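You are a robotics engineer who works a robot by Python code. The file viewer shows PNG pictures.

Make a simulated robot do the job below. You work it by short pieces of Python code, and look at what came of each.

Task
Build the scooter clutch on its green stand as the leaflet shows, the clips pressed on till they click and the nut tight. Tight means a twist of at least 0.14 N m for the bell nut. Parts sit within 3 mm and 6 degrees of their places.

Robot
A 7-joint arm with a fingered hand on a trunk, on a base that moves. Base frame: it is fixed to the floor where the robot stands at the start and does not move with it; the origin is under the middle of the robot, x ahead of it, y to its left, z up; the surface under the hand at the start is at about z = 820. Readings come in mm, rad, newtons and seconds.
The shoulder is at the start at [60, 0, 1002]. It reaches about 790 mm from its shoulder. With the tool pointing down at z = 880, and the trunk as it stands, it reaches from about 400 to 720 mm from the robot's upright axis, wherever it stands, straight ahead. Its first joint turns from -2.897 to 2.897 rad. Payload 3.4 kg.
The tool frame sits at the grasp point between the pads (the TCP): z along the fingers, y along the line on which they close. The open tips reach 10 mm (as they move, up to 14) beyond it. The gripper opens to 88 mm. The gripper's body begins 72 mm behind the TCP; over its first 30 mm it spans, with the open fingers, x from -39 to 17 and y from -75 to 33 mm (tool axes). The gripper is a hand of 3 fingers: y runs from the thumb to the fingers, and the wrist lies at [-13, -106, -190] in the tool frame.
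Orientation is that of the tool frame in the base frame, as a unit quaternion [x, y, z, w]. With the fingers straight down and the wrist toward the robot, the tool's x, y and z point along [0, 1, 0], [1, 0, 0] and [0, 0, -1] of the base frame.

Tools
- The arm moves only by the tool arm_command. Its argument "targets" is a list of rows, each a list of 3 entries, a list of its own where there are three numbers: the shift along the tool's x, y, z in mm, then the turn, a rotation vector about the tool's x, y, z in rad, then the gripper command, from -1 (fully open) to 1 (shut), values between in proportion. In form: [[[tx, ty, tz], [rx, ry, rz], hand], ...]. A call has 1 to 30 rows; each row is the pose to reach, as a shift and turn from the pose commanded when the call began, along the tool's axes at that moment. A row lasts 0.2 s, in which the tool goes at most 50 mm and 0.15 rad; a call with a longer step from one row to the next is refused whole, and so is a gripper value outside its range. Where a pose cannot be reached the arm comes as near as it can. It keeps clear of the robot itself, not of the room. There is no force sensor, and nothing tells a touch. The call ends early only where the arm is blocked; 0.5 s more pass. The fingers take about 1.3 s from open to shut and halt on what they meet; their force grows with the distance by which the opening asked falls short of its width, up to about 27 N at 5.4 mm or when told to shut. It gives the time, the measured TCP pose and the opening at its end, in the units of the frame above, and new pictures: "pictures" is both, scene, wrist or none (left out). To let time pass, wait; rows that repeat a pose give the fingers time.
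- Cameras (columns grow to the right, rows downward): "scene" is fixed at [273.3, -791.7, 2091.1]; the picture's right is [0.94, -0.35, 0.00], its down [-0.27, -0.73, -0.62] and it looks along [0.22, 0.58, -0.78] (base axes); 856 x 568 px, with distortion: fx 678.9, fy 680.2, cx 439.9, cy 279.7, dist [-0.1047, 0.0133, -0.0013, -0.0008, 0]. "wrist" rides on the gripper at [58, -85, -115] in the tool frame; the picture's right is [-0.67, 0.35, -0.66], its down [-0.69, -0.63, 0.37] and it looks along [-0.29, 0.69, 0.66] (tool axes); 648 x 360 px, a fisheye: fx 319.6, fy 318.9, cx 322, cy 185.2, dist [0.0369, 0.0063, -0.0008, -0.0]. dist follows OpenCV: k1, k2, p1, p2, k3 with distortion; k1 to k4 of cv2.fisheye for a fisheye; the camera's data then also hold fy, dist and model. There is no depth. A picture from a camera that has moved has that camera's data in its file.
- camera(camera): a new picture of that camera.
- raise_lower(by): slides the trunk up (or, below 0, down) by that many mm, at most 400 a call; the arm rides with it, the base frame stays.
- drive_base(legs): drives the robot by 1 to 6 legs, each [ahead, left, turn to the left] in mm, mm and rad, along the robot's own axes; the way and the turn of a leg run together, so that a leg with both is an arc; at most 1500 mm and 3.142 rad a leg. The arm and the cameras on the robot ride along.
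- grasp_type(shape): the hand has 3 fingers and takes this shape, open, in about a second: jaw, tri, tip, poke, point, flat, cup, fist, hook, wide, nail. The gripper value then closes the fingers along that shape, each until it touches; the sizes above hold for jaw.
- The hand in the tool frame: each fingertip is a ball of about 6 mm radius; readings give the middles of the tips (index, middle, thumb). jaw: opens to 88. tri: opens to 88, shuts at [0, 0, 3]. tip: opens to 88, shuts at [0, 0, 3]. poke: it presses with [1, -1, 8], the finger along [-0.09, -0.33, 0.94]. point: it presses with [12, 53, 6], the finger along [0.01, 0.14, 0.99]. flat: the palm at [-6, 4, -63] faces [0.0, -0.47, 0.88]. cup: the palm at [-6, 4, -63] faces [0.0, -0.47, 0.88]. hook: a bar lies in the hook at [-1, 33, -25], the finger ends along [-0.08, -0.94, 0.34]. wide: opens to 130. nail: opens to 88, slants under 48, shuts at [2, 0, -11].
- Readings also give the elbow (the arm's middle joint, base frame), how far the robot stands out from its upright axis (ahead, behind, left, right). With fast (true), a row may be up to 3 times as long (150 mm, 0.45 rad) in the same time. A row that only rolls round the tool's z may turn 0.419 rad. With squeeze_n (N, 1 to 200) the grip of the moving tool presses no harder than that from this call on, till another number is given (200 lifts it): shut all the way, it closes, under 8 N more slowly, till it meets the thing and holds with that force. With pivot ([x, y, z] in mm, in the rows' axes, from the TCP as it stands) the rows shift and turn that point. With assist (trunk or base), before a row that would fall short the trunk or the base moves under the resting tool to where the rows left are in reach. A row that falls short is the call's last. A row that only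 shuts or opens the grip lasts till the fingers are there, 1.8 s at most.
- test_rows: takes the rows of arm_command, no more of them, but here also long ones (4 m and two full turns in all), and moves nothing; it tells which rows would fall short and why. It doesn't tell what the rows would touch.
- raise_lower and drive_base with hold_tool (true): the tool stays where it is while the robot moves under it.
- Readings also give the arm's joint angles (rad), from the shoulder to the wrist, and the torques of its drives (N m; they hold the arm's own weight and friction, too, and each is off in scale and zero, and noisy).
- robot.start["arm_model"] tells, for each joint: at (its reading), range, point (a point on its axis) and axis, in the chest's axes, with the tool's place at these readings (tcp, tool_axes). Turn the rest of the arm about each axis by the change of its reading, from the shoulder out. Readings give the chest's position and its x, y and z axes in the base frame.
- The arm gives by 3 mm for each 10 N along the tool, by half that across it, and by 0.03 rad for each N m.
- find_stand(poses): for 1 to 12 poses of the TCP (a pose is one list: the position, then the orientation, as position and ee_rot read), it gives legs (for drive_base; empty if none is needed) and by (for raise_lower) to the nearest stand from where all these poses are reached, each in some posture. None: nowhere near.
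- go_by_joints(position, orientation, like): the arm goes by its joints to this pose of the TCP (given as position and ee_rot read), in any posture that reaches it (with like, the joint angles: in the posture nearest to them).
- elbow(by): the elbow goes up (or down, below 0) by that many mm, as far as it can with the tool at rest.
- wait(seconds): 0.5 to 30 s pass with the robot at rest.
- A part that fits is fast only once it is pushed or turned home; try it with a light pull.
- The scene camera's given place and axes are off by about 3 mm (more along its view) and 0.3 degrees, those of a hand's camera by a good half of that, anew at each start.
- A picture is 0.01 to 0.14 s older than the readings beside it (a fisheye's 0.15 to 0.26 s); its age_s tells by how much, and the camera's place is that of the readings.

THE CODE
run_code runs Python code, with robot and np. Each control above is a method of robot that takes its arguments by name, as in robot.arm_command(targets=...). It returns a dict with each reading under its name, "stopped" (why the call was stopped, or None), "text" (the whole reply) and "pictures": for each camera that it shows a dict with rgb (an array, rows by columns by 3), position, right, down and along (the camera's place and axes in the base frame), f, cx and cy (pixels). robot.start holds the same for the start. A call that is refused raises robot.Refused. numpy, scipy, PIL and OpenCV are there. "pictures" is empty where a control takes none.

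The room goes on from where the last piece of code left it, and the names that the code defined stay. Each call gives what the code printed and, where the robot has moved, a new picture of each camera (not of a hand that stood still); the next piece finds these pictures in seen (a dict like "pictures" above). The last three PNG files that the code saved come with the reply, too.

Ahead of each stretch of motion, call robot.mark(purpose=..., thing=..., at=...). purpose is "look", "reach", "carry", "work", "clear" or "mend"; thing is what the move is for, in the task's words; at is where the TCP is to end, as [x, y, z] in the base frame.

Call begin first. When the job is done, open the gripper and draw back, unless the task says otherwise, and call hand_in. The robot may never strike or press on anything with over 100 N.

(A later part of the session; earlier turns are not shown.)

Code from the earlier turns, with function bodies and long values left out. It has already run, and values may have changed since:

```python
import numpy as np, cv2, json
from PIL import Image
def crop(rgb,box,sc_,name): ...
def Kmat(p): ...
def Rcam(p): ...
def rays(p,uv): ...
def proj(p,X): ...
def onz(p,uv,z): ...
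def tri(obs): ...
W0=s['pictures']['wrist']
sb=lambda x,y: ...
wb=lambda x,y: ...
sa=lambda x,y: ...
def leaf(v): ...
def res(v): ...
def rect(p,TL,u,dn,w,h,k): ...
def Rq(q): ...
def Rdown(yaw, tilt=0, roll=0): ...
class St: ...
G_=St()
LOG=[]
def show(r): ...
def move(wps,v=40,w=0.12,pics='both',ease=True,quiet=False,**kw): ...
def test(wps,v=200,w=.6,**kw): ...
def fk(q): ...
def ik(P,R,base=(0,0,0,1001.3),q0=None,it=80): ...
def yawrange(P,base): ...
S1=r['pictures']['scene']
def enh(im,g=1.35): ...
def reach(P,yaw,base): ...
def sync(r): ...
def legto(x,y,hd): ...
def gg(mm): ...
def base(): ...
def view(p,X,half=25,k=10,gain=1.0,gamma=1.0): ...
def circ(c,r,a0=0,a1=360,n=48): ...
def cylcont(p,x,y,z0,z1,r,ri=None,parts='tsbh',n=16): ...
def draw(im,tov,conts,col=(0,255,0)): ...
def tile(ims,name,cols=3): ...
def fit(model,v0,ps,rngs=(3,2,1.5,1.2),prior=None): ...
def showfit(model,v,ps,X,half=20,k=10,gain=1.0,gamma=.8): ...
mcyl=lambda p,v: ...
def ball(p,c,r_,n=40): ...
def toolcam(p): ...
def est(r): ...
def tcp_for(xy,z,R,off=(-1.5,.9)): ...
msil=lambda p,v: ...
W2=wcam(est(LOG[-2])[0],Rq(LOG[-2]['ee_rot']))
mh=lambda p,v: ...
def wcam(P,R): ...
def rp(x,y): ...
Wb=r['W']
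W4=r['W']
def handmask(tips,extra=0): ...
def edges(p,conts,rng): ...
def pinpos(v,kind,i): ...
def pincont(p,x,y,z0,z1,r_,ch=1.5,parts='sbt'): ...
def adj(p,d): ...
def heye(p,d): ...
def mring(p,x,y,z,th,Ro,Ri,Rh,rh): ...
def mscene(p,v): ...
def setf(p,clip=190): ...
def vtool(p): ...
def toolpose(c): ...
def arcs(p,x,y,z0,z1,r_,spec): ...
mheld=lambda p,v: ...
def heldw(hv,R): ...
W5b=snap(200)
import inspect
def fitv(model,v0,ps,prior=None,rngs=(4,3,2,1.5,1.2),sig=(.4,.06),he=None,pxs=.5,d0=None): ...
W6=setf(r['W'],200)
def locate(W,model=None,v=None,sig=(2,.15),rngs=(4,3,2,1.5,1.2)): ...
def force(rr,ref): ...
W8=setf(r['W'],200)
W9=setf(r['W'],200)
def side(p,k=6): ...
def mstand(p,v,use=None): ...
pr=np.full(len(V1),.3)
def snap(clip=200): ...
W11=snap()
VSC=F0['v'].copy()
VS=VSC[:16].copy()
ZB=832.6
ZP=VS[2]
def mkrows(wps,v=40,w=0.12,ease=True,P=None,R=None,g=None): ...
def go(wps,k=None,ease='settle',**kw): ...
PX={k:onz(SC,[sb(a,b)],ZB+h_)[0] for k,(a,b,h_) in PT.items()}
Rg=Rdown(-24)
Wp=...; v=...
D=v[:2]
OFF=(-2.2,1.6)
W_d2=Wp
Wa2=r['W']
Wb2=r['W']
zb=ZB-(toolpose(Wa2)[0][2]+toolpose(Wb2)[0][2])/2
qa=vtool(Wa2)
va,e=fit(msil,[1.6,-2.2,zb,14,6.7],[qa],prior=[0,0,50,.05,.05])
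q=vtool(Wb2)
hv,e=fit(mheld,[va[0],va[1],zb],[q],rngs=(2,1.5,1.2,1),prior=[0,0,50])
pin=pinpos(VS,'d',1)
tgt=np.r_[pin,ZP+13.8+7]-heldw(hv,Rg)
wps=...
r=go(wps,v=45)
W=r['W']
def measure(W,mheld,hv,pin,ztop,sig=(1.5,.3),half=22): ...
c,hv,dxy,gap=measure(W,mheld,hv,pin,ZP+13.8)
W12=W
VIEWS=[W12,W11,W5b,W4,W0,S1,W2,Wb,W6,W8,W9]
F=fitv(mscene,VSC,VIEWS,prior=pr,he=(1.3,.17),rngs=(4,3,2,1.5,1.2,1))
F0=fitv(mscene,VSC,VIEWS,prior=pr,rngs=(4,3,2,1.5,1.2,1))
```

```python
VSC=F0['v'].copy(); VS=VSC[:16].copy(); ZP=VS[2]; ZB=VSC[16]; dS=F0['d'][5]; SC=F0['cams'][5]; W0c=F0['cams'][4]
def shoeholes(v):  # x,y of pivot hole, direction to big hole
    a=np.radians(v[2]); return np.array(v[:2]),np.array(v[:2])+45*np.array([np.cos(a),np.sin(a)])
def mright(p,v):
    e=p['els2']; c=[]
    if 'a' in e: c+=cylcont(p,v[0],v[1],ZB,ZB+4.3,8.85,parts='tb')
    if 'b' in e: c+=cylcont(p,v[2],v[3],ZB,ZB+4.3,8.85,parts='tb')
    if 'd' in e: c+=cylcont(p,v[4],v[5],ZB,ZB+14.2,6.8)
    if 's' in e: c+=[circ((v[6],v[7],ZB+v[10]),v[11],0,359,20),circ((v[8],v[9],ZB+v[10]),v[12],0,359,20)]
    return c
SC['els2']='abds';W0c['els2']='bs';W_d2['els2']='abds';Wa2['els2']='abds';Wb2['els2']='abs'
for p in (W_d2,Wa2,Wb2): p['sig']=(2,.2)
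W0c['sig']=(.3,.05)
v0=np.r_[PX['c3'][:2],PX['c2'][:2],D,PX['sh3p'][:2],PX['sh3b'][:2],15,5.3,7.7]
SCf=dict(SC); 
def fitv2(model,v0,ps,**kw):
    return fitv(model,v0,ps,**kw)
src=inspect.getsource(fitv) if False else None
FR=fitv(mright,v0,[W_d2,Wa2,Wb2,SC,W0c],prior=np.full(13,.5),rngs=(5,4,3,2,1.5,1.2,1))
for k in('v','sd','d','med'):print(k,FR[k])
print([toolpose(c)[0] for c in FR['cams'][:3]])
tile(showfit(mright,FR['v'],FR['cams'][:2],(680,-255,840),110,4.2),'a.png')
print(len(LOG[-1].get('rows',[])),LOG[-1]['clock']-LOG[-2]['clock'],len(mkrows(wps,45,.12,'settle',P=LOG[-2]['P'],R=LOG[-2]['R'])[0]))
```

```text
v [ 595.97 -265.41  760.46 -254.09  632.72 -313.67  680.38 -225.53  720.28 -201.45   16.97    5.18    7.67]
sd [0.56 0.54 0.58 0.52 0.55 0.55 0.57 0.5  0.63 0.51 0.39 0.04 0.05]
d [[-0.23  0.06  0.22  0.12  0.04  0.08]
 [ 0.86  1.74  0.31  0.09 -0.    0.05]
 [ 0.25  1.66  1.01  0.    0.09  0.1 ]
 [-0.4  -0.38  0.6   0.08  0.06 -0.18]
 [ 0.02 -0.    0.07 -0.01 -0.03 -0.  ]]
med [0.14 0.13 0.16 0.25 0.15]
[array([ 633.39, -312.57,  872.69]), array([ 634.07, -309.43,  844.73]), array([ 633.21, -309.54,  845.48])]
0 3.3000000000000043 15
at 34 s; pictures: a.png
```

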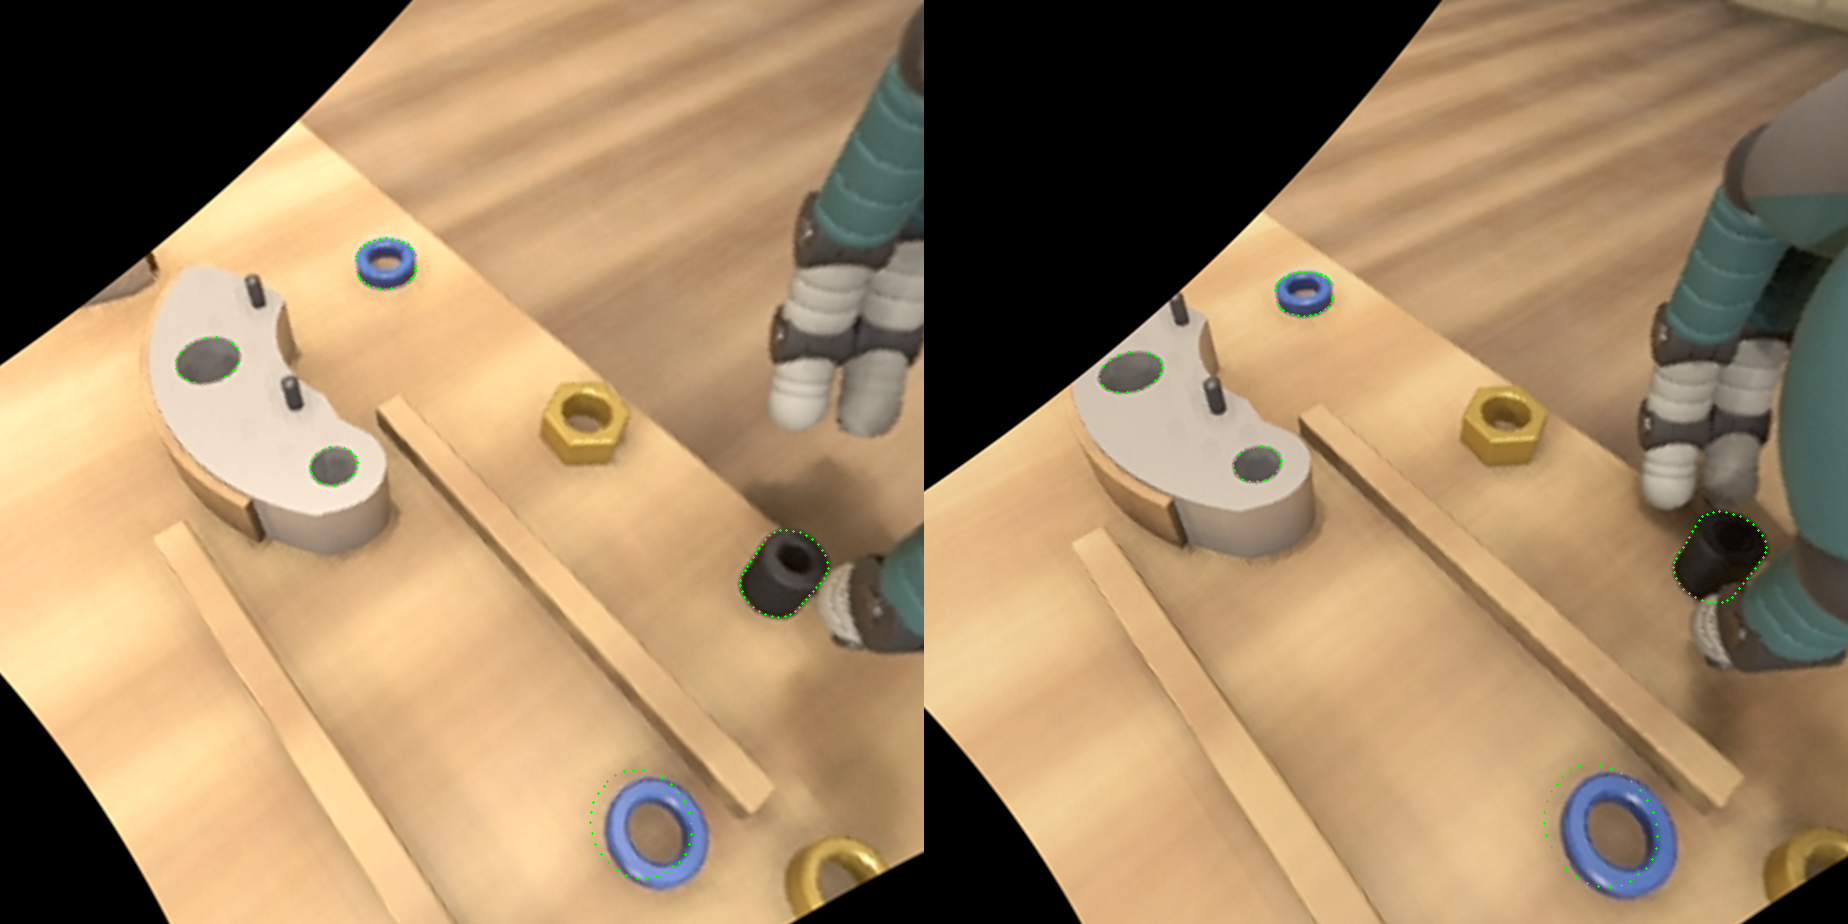

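```python
v0=FR['v'].copy(); v0[:2]+=[-2,-2.2]
FR=fitv(mright,v0,[W_d2,Wa2,Wb2,SC,W0c],prior=np.full(13,.3),rngs=(6,5,4,3,2,1.5,1.2,1))
for k in('v','sd','d','med'):print(k,FR[k])
print([toolpose(c)[0] for c in FR['cams'][:3]])
tile(showfit(mright,FR['v'],[FR['cams'][1],FR['cams'][3]],(680,-255,840),110,4.2),'a.png')
```

```text
v [ 594.45 -267.24  759.83 -254.12  632.94 -313.07  680.04 -225.75  719.59 -201.97   17.06    5.12    7.6 ]
sd [0.6  0.59 0.65 0.58 0.61 0.6  0.64 0.56 0.7  0.56 0.38 0.04 0.05]
d [[ 0.26 -0.12 -1.52  0.1  -0.1   0.08]
 [ 1.47  1.55 -1.06  0.06 -0.11  0.03]
 [ 0.95  1.38 -0.96  0.07 -0.15  0.04]
 [ 0.17  0.49  0.22  0.03  0.06 -0.1 ]
 [-0.05 -0.07  0.03 -0.02  0.   -0.02]]
med [0.13 0.12 0.12 0.21 0.12]
[array([ 634.16, -312.8 ,  871.11]), array([ 634.87, -309.69,  843.51]), array([ 634.3 , -309.74,  843.62])]
at 34 s; pictures: a.png
```

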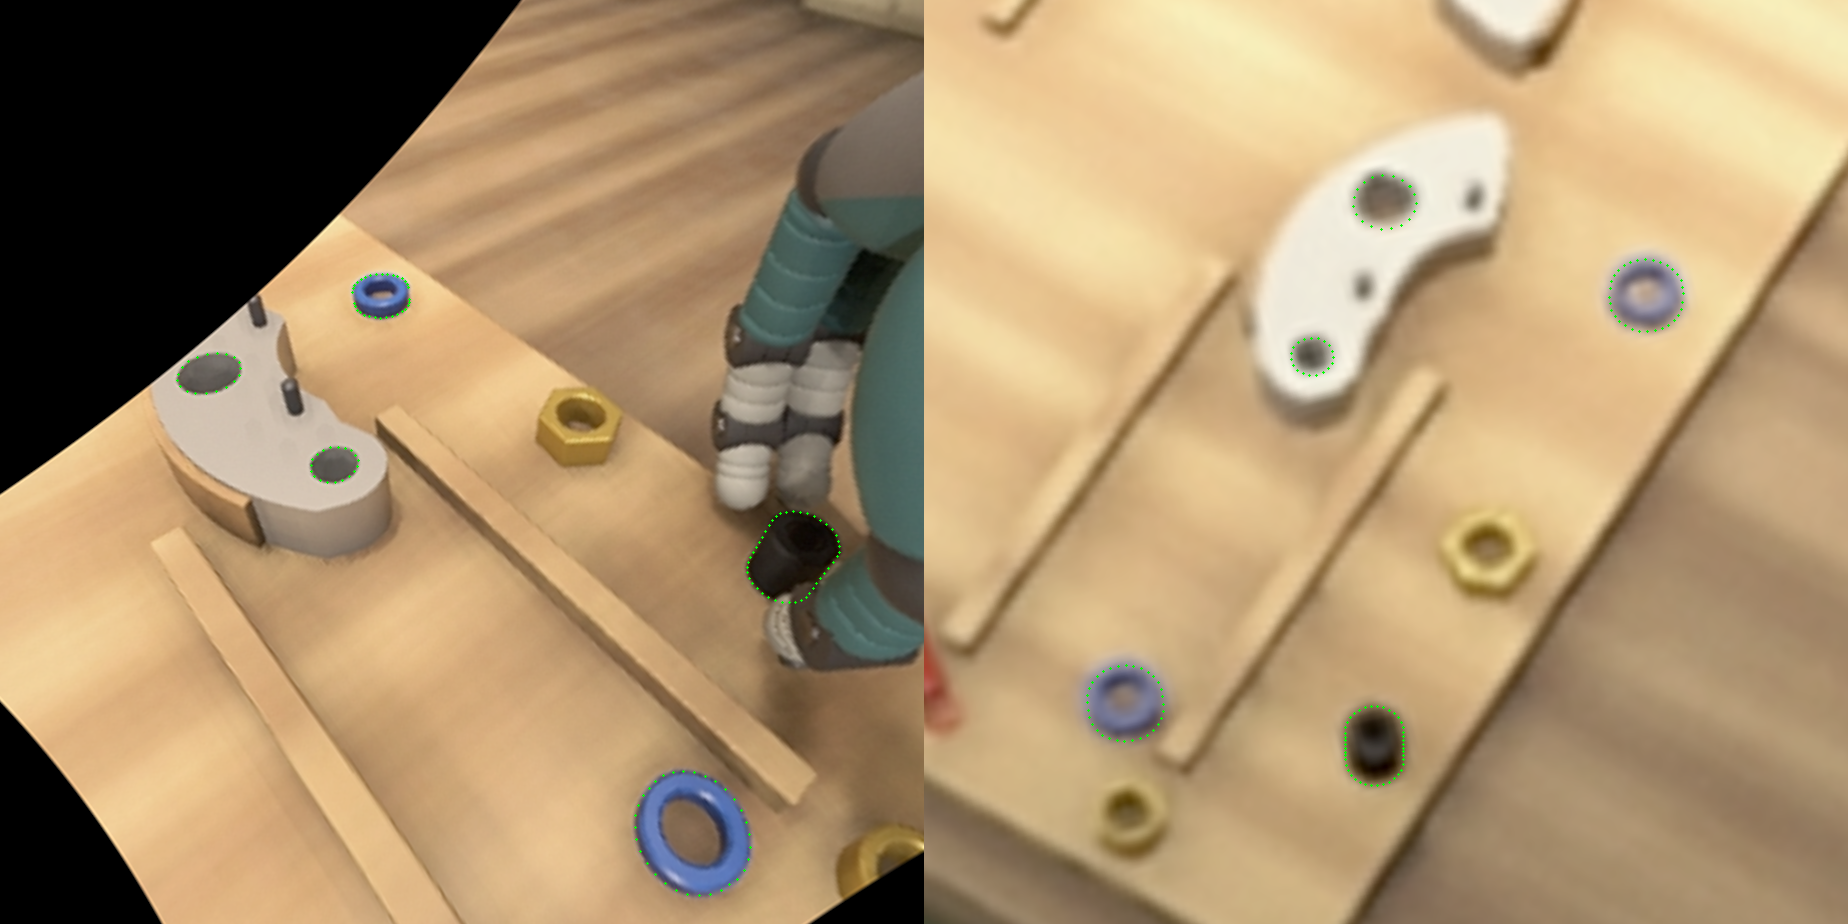

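```python
pin=pinpos(VS,'d',1); hv=np.array([.8,-4,-11.1])
c,hv,dxy,gap=measure(W12,mheld,hv,pin,ZP+13.8)
r=go([(G_.P+np.r_[dxy,-(gap-3)],None,None,4)],k=0); W=r['W']; W['use']='pdsPGD0';W['skip']='d1';W['els']='rcs'; ref=r
c,hv,dxy,gap=measure(W,mheld,hv,pin,ZP+13.8)
```

```text
locate d [-0.18  1.4   1.92 -0.33  0.02  0.03] med [0.23] TCP [513.07  33.37 918.01]
hv [  0.74  -4.02 -11.1 ] 0.31660075207324656 held [512.12  29.34 906.93] pin [511.09  28.33] move [-1.04 -1.  ] gap 10.410926409697367
t 34.7 aim [512.05  31.29 908.2 ] est-aim [-0.41  0.52  0.29] rerr [ 0.02 -0.03 -0.02] gap 7.5 None
   tips [[5.6, 7.5, 3.7], [-8.8, 7.8, 3.2], [1.2, -12.0, 1.9]] q [-0.382, -0.045, 0.065, 2.279, -0.834, 0.881, 1.808] tau [-0.4, -6.08, -0.36, -4.43, -0.28, 0.01, 0.0]
locate d [ 0.65  1.2   0.87 -0.19 -0.08  0.02] med [0.24] TCP [512.5   32.64 909.74]
hv [  0.82  -4.07 -11.1 ] 0.28596782888282374 held [511.61  28.57 898.65] pin [511.09  28.33] move [-0.52 -0.24] gap 2.129728779941729
at 35 s; pictures: scene, wrist, a.png
```

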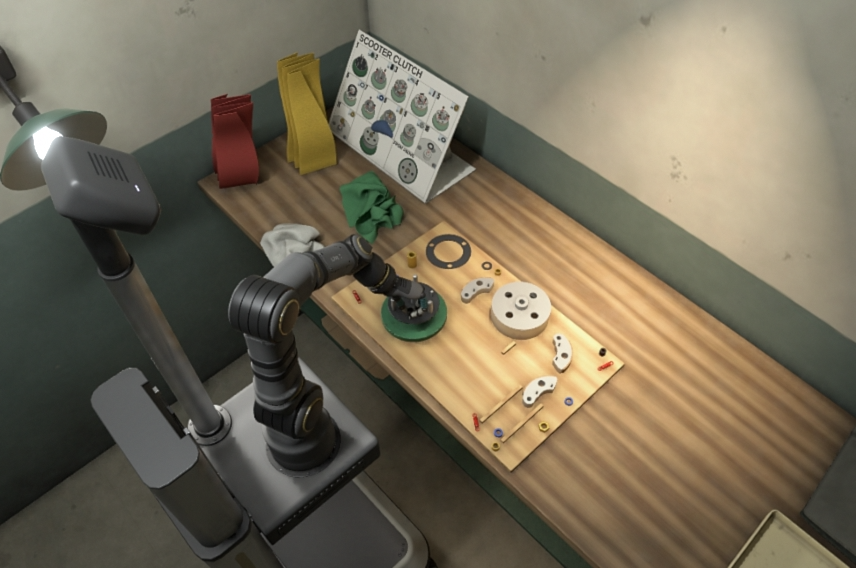

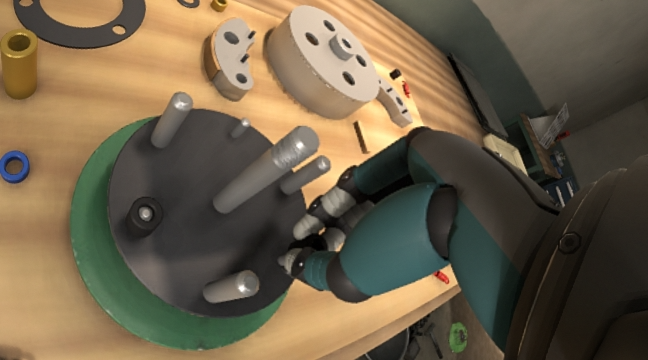

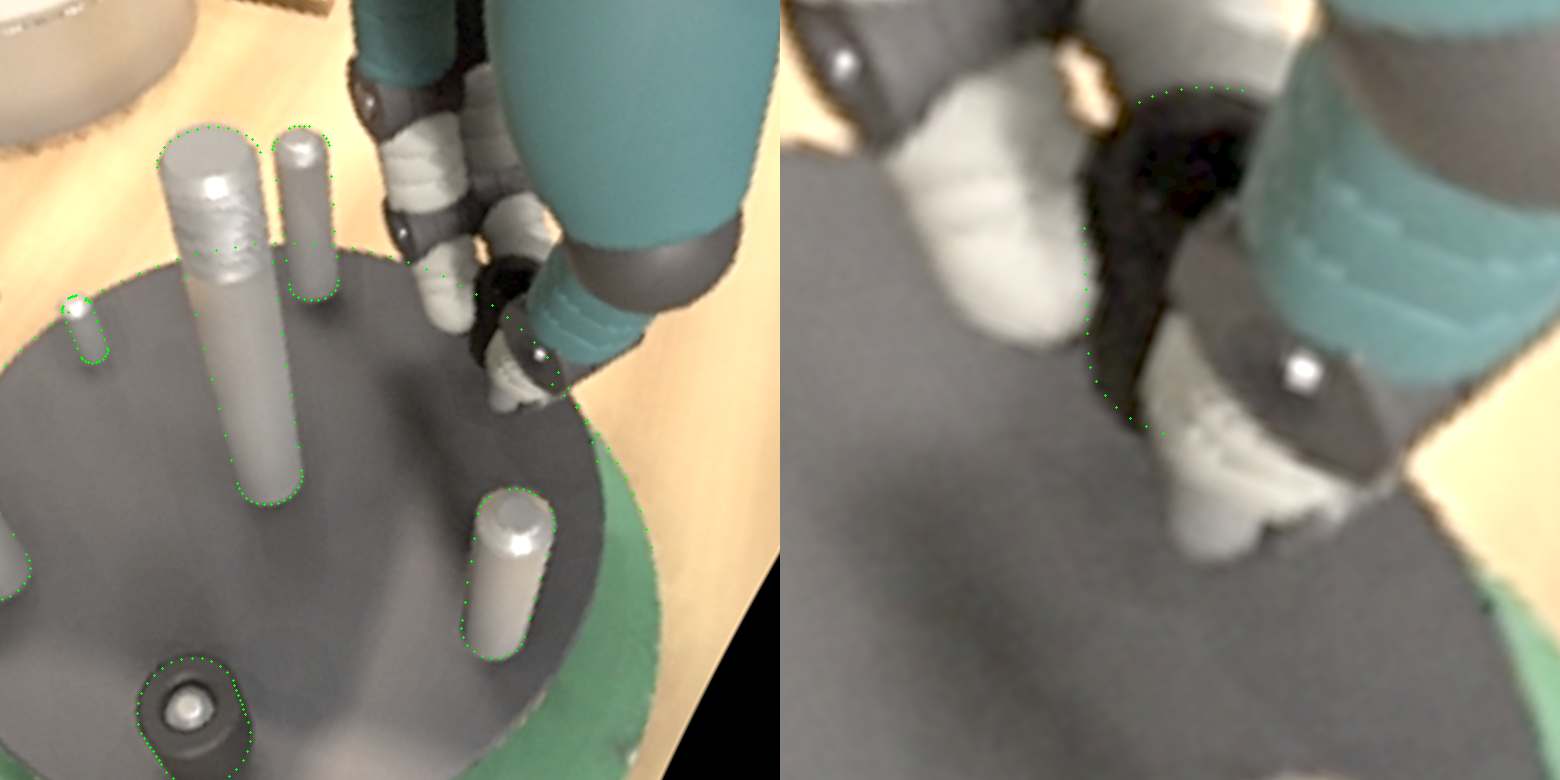

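```python
robot.mark(purpose='work',thing='second damper',at=(G_.P-[0,0,16]).round(1).tolist())
p=G_.P+np.r_[dxy,0]
r=go([(p+[0,0,-.7],None,None,1),(p+[0,0,-7],None,None,2.5)],k=0,ease=False); f=force(r,ref); print(f)
if f[2]<4:
    r=go([(p+[0,0,-16.5],None,None,3.2)],k=0); f=force(r,ref); print(f)
W=r['W']; W['use']='pdsPGD0';W['skip']='d1';W['els']='rcs'
c,hv2,dxy,gap=measure(W,mheld,hv,pin,ZP)
```

```text
t 35.9 aim [511.53  31.05 901.2 ] est-aim [ 1.11  0.21 -0.36] rerr [ 0.02 -0.03 -0.02] gap 7.5 None
   tips [[5.6, 7.5, 3.7], [-8.8, 7.8, 3.2], [1.2, -12.0, 1.9]] q [-0.38, -0.028, 0.065, 2.29, -0.853, 0.862, 1.834] tau [-0.31, -5.74, -0.36, -4.12, -0.34, -0.07, 0.06]
[-1.16 -0.18  1.46]
t 37.5 aim [511.53  31.05 891.7 ] est-aim [0.79 0.78 1.34] rerr [ 0.02 -0.03  0.13] gap 7.4 None
   tips [[4.5, 7.0, 3.5], [-10.4, 6.9, 2.7], [-0.5, -11.3, 2.2]] q [-0.38, -0.009, 0.065, 2.302, -0.876, 0.841, 1.868] tau [-0.04, -4.54, -0.88, -3.41, -0.2, 0.14, 0.0]
[-1.25  0.99  3.69]
locate d [ 0.56  0.18  0.35 -0.16 -0.05 -0.09] med [0.23] TCP [512.84  31.6  893.7 ]
hv [  1.25  -4.61 -11.1 ] 0.37033111864632107 held [512.14  26.87 882.6 ] pin [511.09  28.33] move [-1.05  1.47] gap -0.11510754957930658
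at 38 s; pictures: scene, wrist, a.png
```

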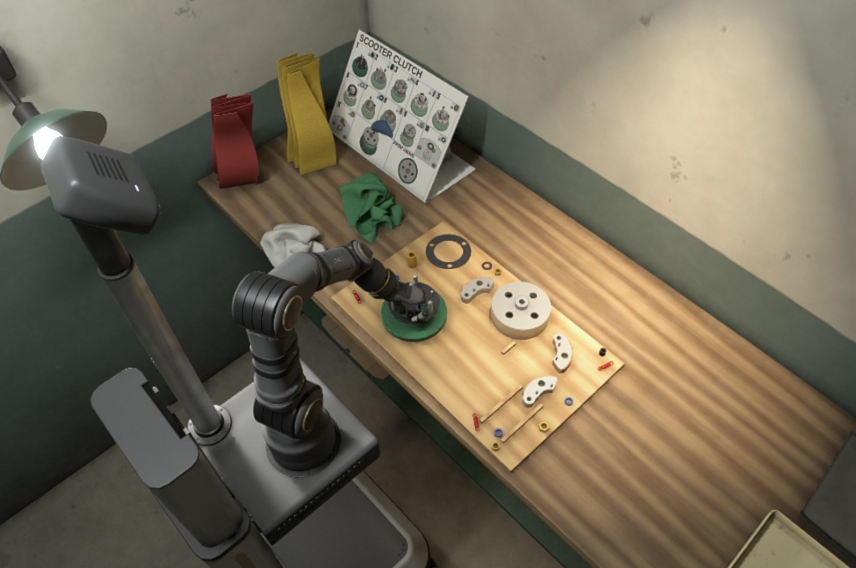

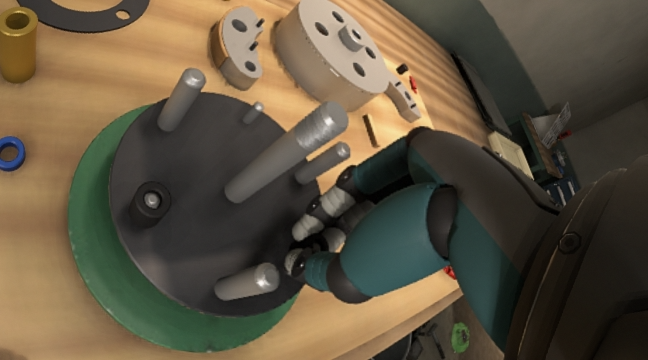

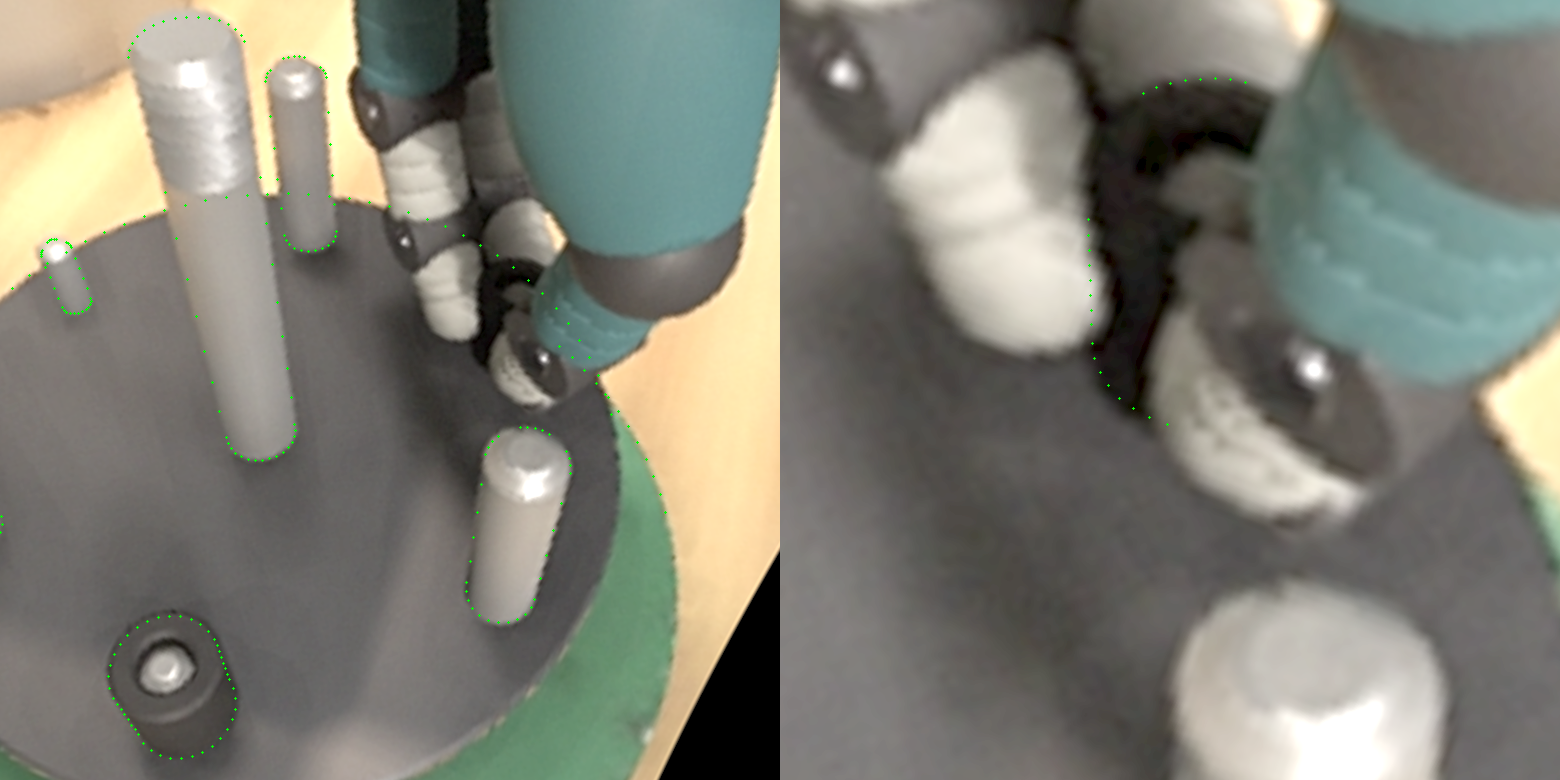

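```python
r=go([(G_.P+[0,0,-1.5],None,None,2),],k=0,ease=False,pics=None); print(force(r,ref))
robot.mark(purpose='clear',thing='second damper',at=(G_.P+[0,0,50]).round(1).tolist())
r=go([(None,None,gg(24))],k=0,ease=False,pics='wrist'); Wr=r['W']
G_.P=G_.P+[0,0,1.5]
Rg=Rdown(-8); D=PX['d3'][:2]; OFF=(-2.2,.3)
robot.mark(purpose='reach',thing='third damper',at=[*D.round(1),846])
wps=[(G_.P+[0,0,25],None,None,16),(G_.P+[12,-18,60],None,gg(28),30),([700,-100,950],Rdown(-16),gg(32)),(tcp_for(D,900,Rg,OFF)+[-8,3,0],Rg,gg(32)),(tcp_for(D,873,Rg,OFF),Rg,gg(32),22)]
t=test(wps); print(t)
if t.startswith('every'):
    r=go(wps,v=45); Wp=r['W']
    v,e=fit(msil,[*D,ZB,14.2,6.8],[Wp],rngs=(4,3,2,1.5,1.2),prior=[0,0,50,.05,.05]);print(v,e)
    tile(showfit(msil,v,[Wp],(*D,840),30,10)+[view(Wr,(*pin,890),30,10,2,.6)[0],view(r['S'],(530,68,890),60,5,1.3,.7)[0]],'a.png')
```

```text
t 38.2 aim [511.53  31.05 890.2 ] est-aim [-0.03  0.55  2.2 ] rerr [-0.02 -0.19  0.07] gap 7.4 None
   tips [[5.1, 6.4, 2.9], [-10.4, 6.9, 2.7], [-0.5, -11.3, 2.2]] q [-0.38, -0.005, 0.066, 2.3, -0.878, 0.843, 1.871] tau [-0.89, -4.04, 0.29, -2.38, 0.1, -0.11, -0.01]
[ 0.74 -0.29  5.27]
t 39.8 aim [511.53  31.05 890.2 ] est-aim [0.84 0.65 0.89] rerr [ 0.02 -0.03  0.07] gap 23.6 None
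   tips [[5.2, 14.9, 2.0], [-8.9, 16.1, 2.2], [0.6, -10.5, 1.2]] q [-0.38, -0.002, 0.066, 2.302, -0.88, 0.84, 1.874] tau [-0.39, -5.4, -0.36, -3.61, -0.31, 0.03, 0.01]
every row is in reach
fingertips at the last pose, as now bent (base frame): [[895.0, -168.0, 869.0], [895.0, -182.0, 869.0], [873.0, -169.0, 871.0]]
t 44.4 aim [ 882.6  -171.59  873.  ] est-aim [ 0.01 -0.18 -3.25] rerr [ 0.    0.   -0.11] gap 31.4 None
   tips [[4.7, 22.7, 3.0], [-9.2, 22.7, 3.6], [-0.8, -22.0, 1.4]] q [0.426, 1.075, -0.009, 0.716, -0.094, 0.71, 0.168] tau [-0.63, -17.6, -0.64, -5.12, -0.03, -0.42, 0.06]
[ 880.82 -174.15  832.46   14.39    6.65] 0.031822250623063375
at 44 s; pictures: scene, wrist, a.png
```

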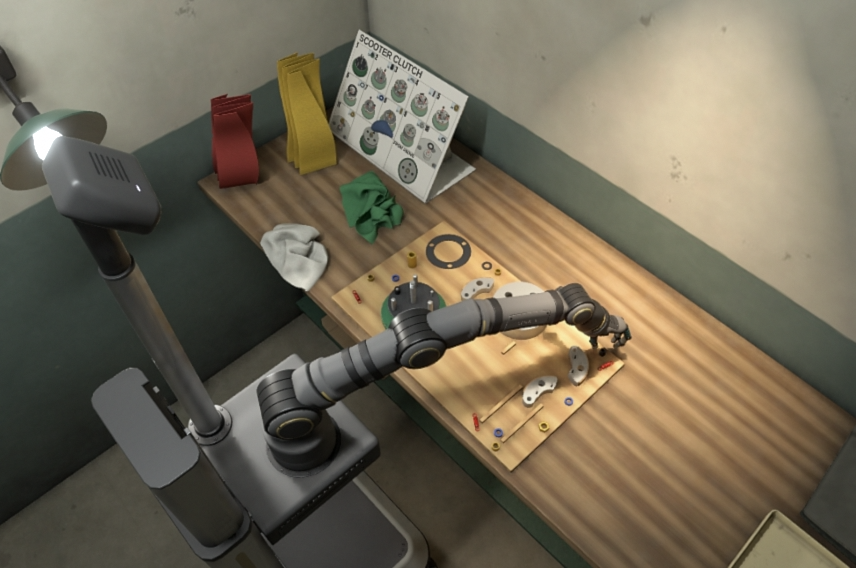

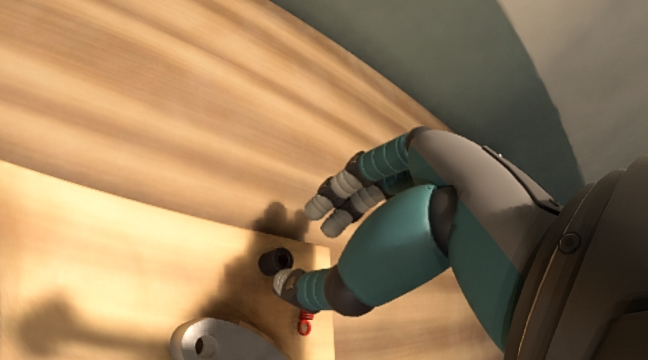

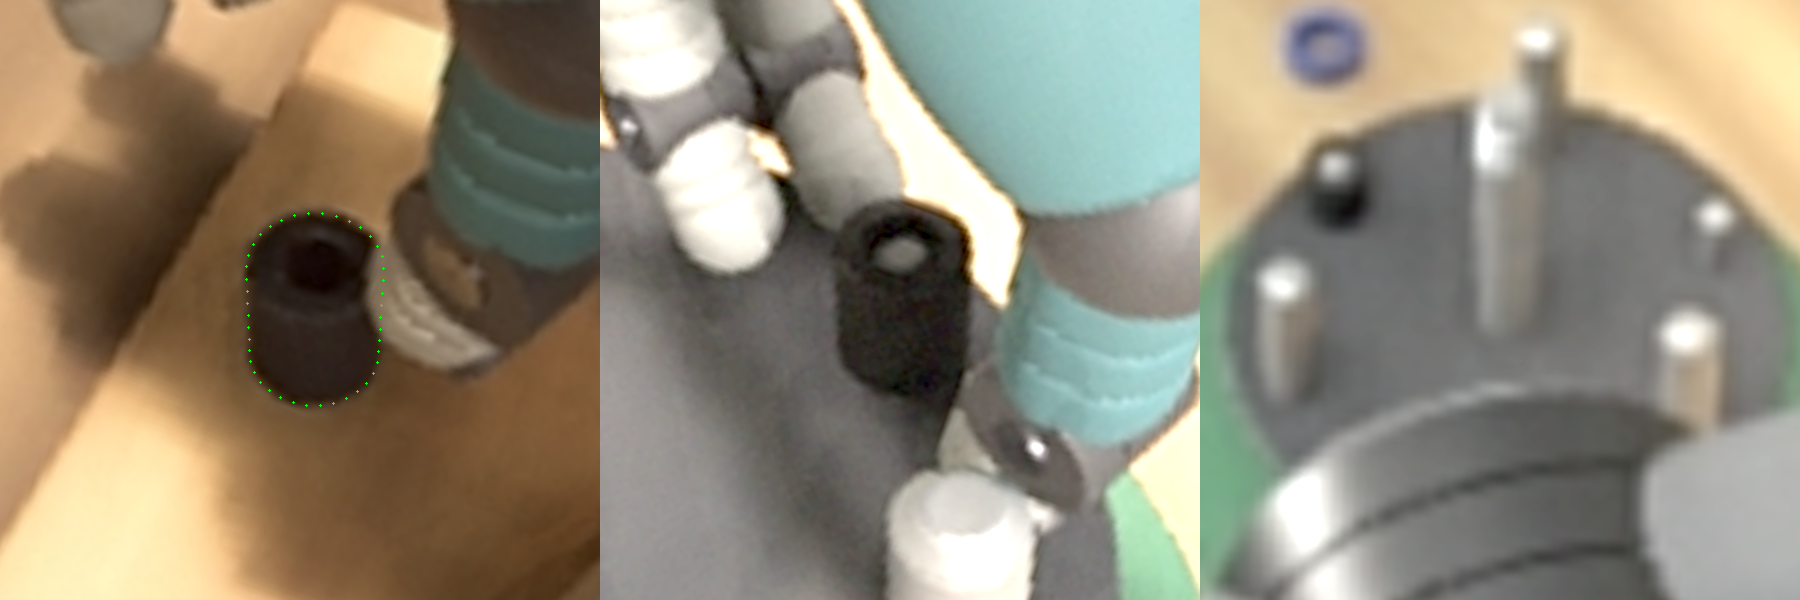

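```python
Sn=adj(robot.camera(camera='scene')['pictures']['scene'],dS)
prev=[x for x in LOG if 'S' in x][-2]['S']
tile([view(p,(790,-150,850),150,3.2,1,.8)[0] for p in (prev,Sn)],'a.png')
Image.fromarray(rect(Wp,np.array([930,-60,849.]),np.array([0,-1.,0]),np.array([-1.,0,0]),200,160,5)).save('b.png')
print(r['text']); print(len(mkrows(wps,45,.12,'settle',P=LOG[-2]['P']+[0,0,1.5],R=LOG[-2]['R'])[0]))
```

```text
clock: 44.4
position: [882.5, -173.0, 869.1]
ee_rot: [0.755, 0.655, 0.0, 0.0]
finger_gap: 31.4
shape: jaw
fingertips: [[4.7, 22.7, 3.0], [-9.2, 22.7, 3.6], [-0.8, -22.0, 1.4]]
joint angles: [0.426, 1.075, -0.009, 0.716, -0.094, 0.71, 0.168]
joint torques: [-0.63, -17.6, -0.64, -5.12, -0.03, -0.42, 0.06]
elbow: [468.1, -158.7, 1096.8]
joints allow a turn about the tool's z of: [0.524, -0.524]
trunk travel left (down, up): [-475.0, 115.0]
robot x, y, heading: [164.5, -175.7, 0.395]
stands out: [707.0, 257.0, 281.0, 316.0]
chest position: [165.6, -177.9, 1001.4]
chest axes: [[0.9209, 0.3898, -0.0001], [-0.3898, 0.9209, -0.0001], [0.0001, 0.0001, 1.0]]
17
at 44 s; pictures: a.png, b.png
```

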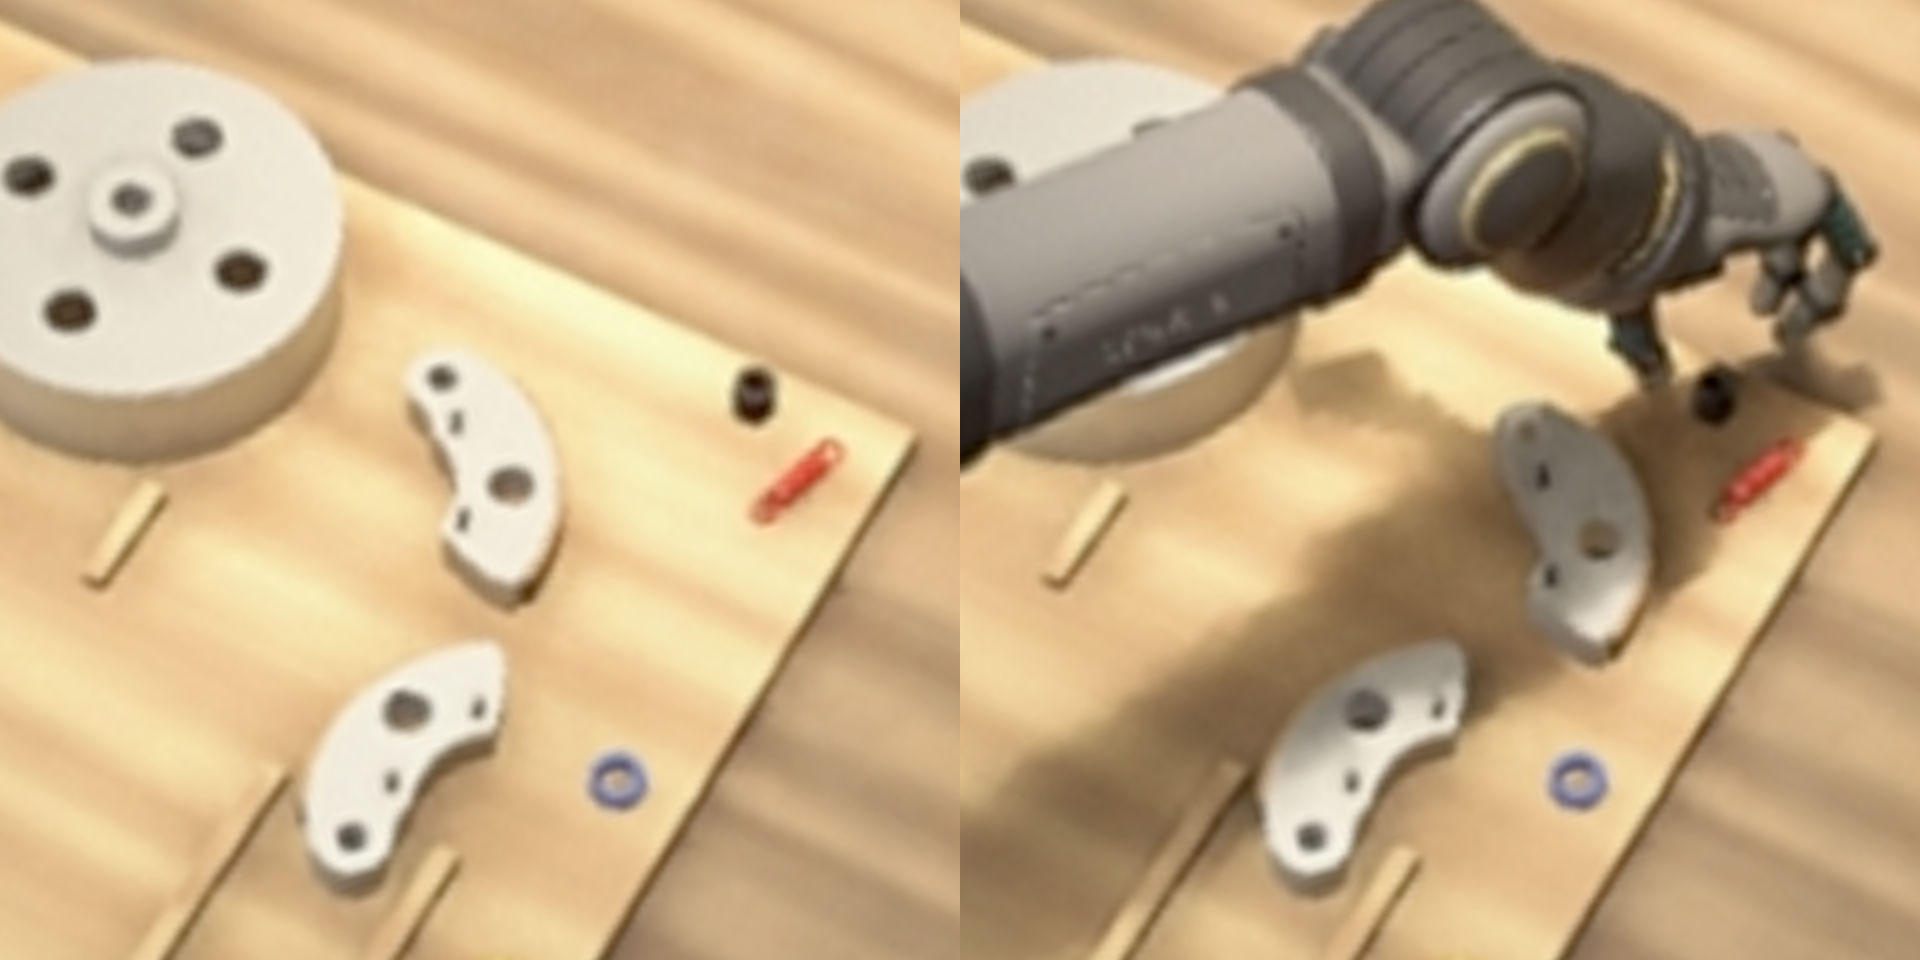

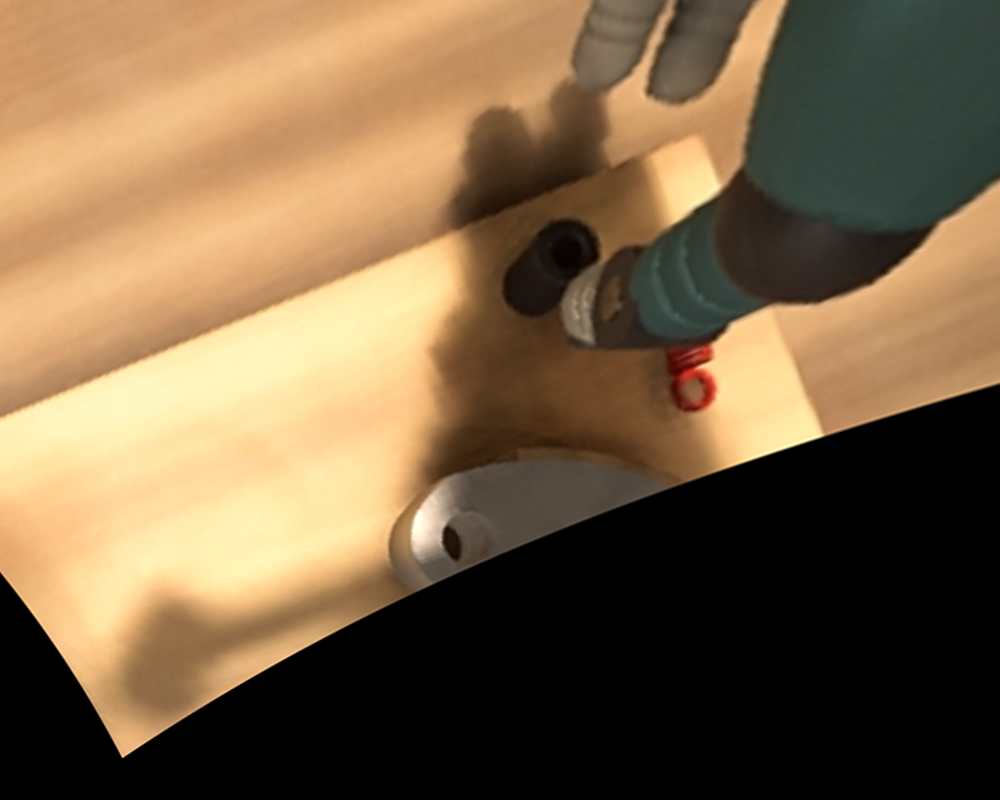

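```python
D=v[:2]; W_d3=Wp
r=go([(tcp_for(D,846,Rg,OFF),Rg,gg(25))],v=16,pics='wrist'); Wa3=r['W']
r=go([(None,None,1)],squeeze_n=12,pics='wrist'); Wb3=r['W']
zb=ZB-(toolpose(Wa3)[0][2]+toolpose(Wb3)[0][2])/2
q=vtool(Wb3); hv,e=fit(mheld,[.5,-3,zb],[q],rngs=(3,2,1.5,1.2,1),prior=[0,0,50]);print(hv,e)
tile([view(vtool(Wa3),(0,-1,-6),18,14,1.6,.6)[0]]+showfit(mheld,hv,[q],(0,-1,-6),18,14,1.6,.6),'a.png')
```

```text
t 45.5 aim [ 880.83 -171.93  846.  ] est-aim [-0.22 -0.79  0.8 ] rerr [ 0.    0.   -0.11] gap 25.9 None
   tips [[4.9, 18.3, 2.8], [-8.7, 19.0, 2.8], [0.2, -18.6, 1.8]] q [0.424, 1.091, -0.014, 0.766, -0.096, 0.644, 0.173] tau [-0.07, -17.81, -0.31, -5.12, 0.01, -0.41, -0.03]
t 47.1 aim [ 880.74 -172.24  846.32] est-aim [-0.18 -0.47  0.73] rerr [ 0.    0.   -0.07] gap 6.9 None
   tips [[5.4, 4.3, 3.0], [-9.9, 8.0, 2.6], [0.9, -10.5, 2.2]] q [0.424, 1.091, -0.014, 0.766, -0.096, 0.642, 0.173] tau [-0.37, -17.11, -0.4, -5.31, 0.01, -0.37, 0.0]
[  0.3   -6.61 -14.46] 0.20120466841555196
at 47 s; pictures: scene, wrist, a.png
```

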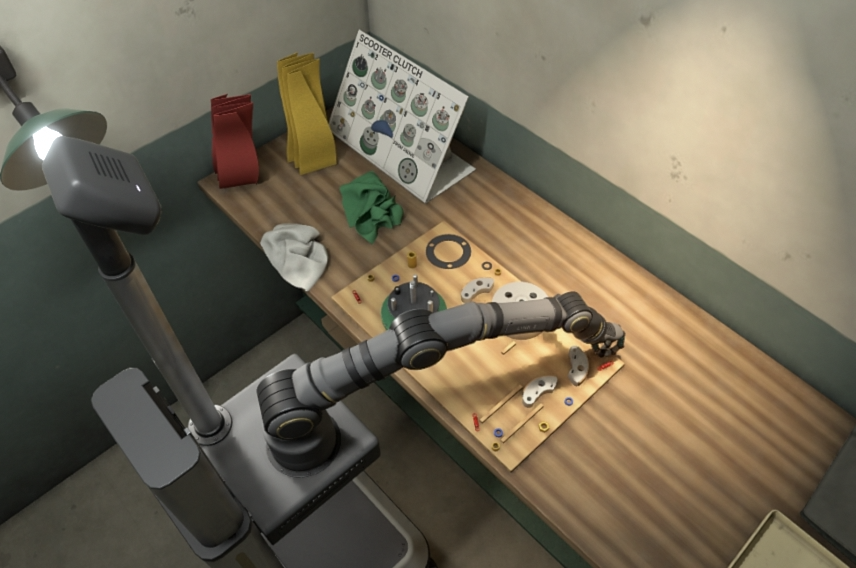

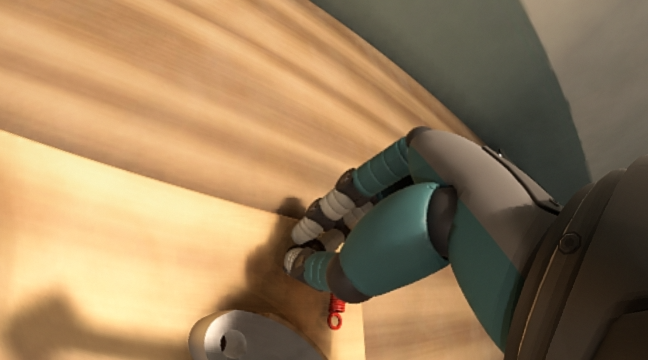

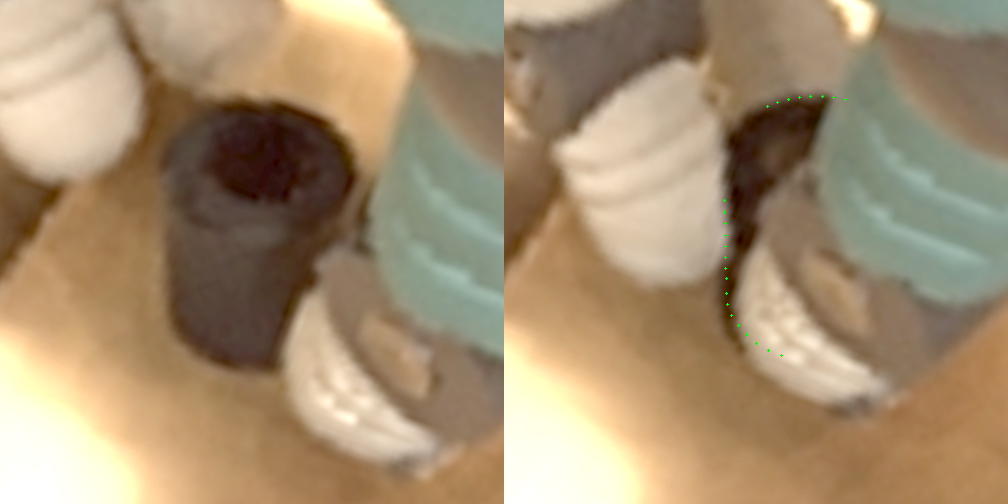

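```python
robot.mark(purpose='mend',thing='third damper',at=(G_.P+Rg@[-4.5,0,0]).round(1).tolist())
r=go([(None,None,gg(25))],ease=False,pics=None,k=0)
r=go([(G_.P+Rg@[-4.5,0,0],None,None,3)],pics='wrist',k=0); Wa3=r['W']
qa=vtool(Wa3); qa['mask']=handmask(r['fingertips']); va,e=fit(msil,[.3,-2,zb,14.3,6.8],[qa],prior=[0,0,50,50,50]);print(va,e)
tile(showfit(msil,va,[qa],(0,-1,-6),18,14,1.6,.6),'a.png')
```

```text
t 48.4 aim [ 880.67 -172.43  846.61] est-aim [-0.07 -0.47  1.09] rerr [ 0.    0.   -0.04] gap 21.8 None
   tips [[5.1, 17.5, 3.0], [-10.6, 18.0, 2.4], [0.3, -18.9, 3.2]] q [0.424, 1.091, -0.014, 0.766, -0.096, 0.642, 0.173] tau [-0.4, -17.22, -0.47, -5.19, 0.01, -0.36, 0.0]
t 49.4 aim [ 880.04 -176.89  846.61] est-aim [-1.24  0.55 -0.3 ] rerr [ 0.08 -0.09 -0.12] gap 21.6 None
   tips [[5.0, 18.2, 4.7], [-10.0, 19.3, 2.8], [0.3, -18.9, 3.2]] q [0.433, 1.08, -0.01, 0.784, -0.094, 0.635, 0.166] tau [-0.45, -17.08, -0.45, -5.24, 0.0, -0.35, -0.02]
[  0.64  -1.36 -14.46  14.3    6.8 ] 0.019541066263784046
at 49 s; pictures: scene, wrist, a.png
```

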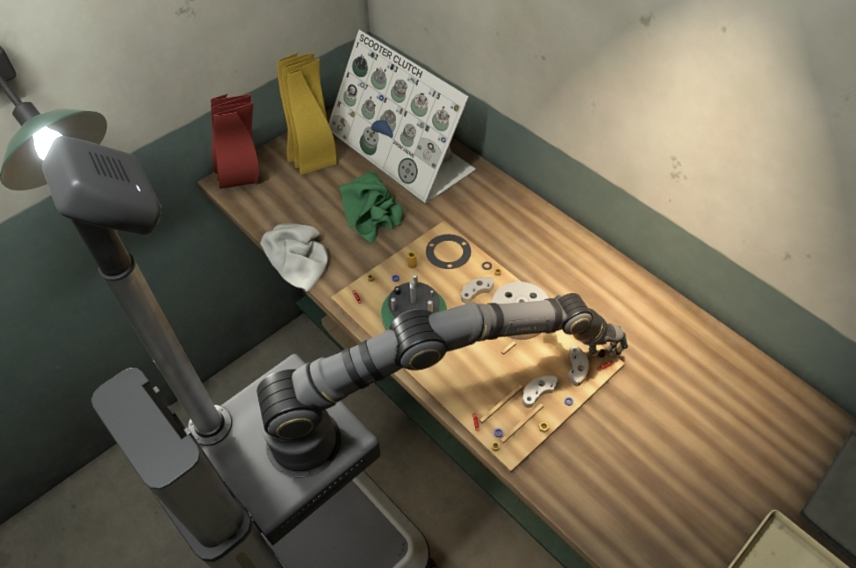

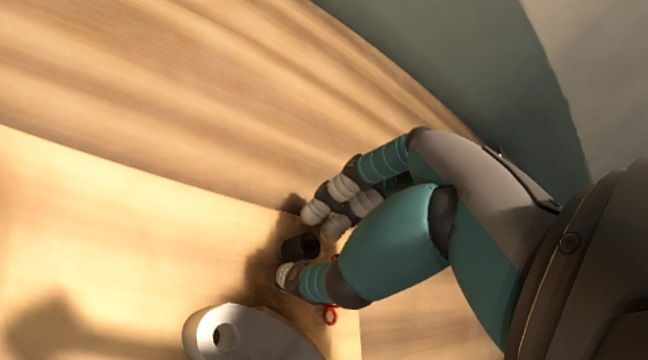

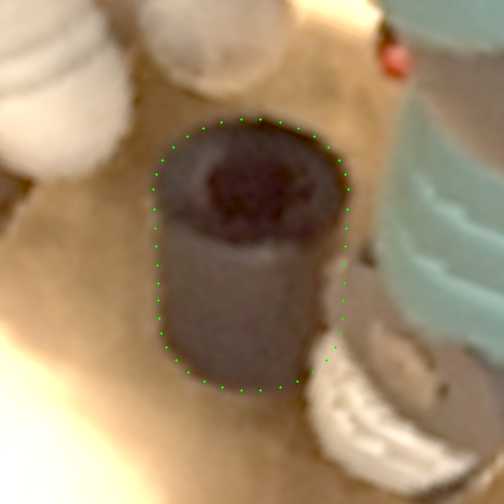

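```python
r=go([(None,None,1)],squeeze_n=7,pics='wrist',k=0); Wb3=r['W']
zb=ZB-(toolpose(Wa3)[0][2]+toolpose(Wb3)[0][2])/2
q=vtool(Wb3); hv,e=fit(mheld,[.6,-1.8,zb],[q],rngs=(3,2,1.5,1.2,1),prior=[0,0,50]);print(hv,e)
tile(showfit(mheld,hv,[q],(0,-1,-6),18,14,1.6,.6),'a.png')
for y in (-30,-45,-60,-86):
    print(y,reach(np.r_[pinpos(VS,'d',2),897],y,base()))
```

```text
t 50.8 aim [ 880.04 -176.89  846.61] est-aim [-1.33  0.62 -0.46] rerr [ 0.    0.   -0.04] gap 6.2 None
   tips [[4.4, 11.1, 3.3], [-9.1, 7.8, 3.0], [-0.7, -9.4, 2.9]] q [0.433, 1.082, -0.01, 0.782, -0.094, 0.635, 0.166] tau [-0.36, -16.92, -0.36, -5.26, 0.01, -0.37, 0.0]
[  2.14  -0.42 -13.77] 0.3237594977704204
-30 (array([-0.43,  0.26, -0.02,  1.94, -0.81,  0.94,  1.83]), np.float64(0.0002714710136736242))
-45 (array([-0.46,  0.35, -0.04,  1.82, -0.72,  1.12,  1.98]), np.float64(0.00025651984030205155))
-60 (array([-0.47,  0.45, -0.06,  1.68, -0.62,  1.29,  2.12]), np.float64(0.06973926902633576))
-86 (array([-0.45,  0.61, -0.09,  1.42, -0.43,  1.55,  2.37]), np.float64(4.386172298352172e-05))
at 51 s; pictures: scene, wrist, a.png
```

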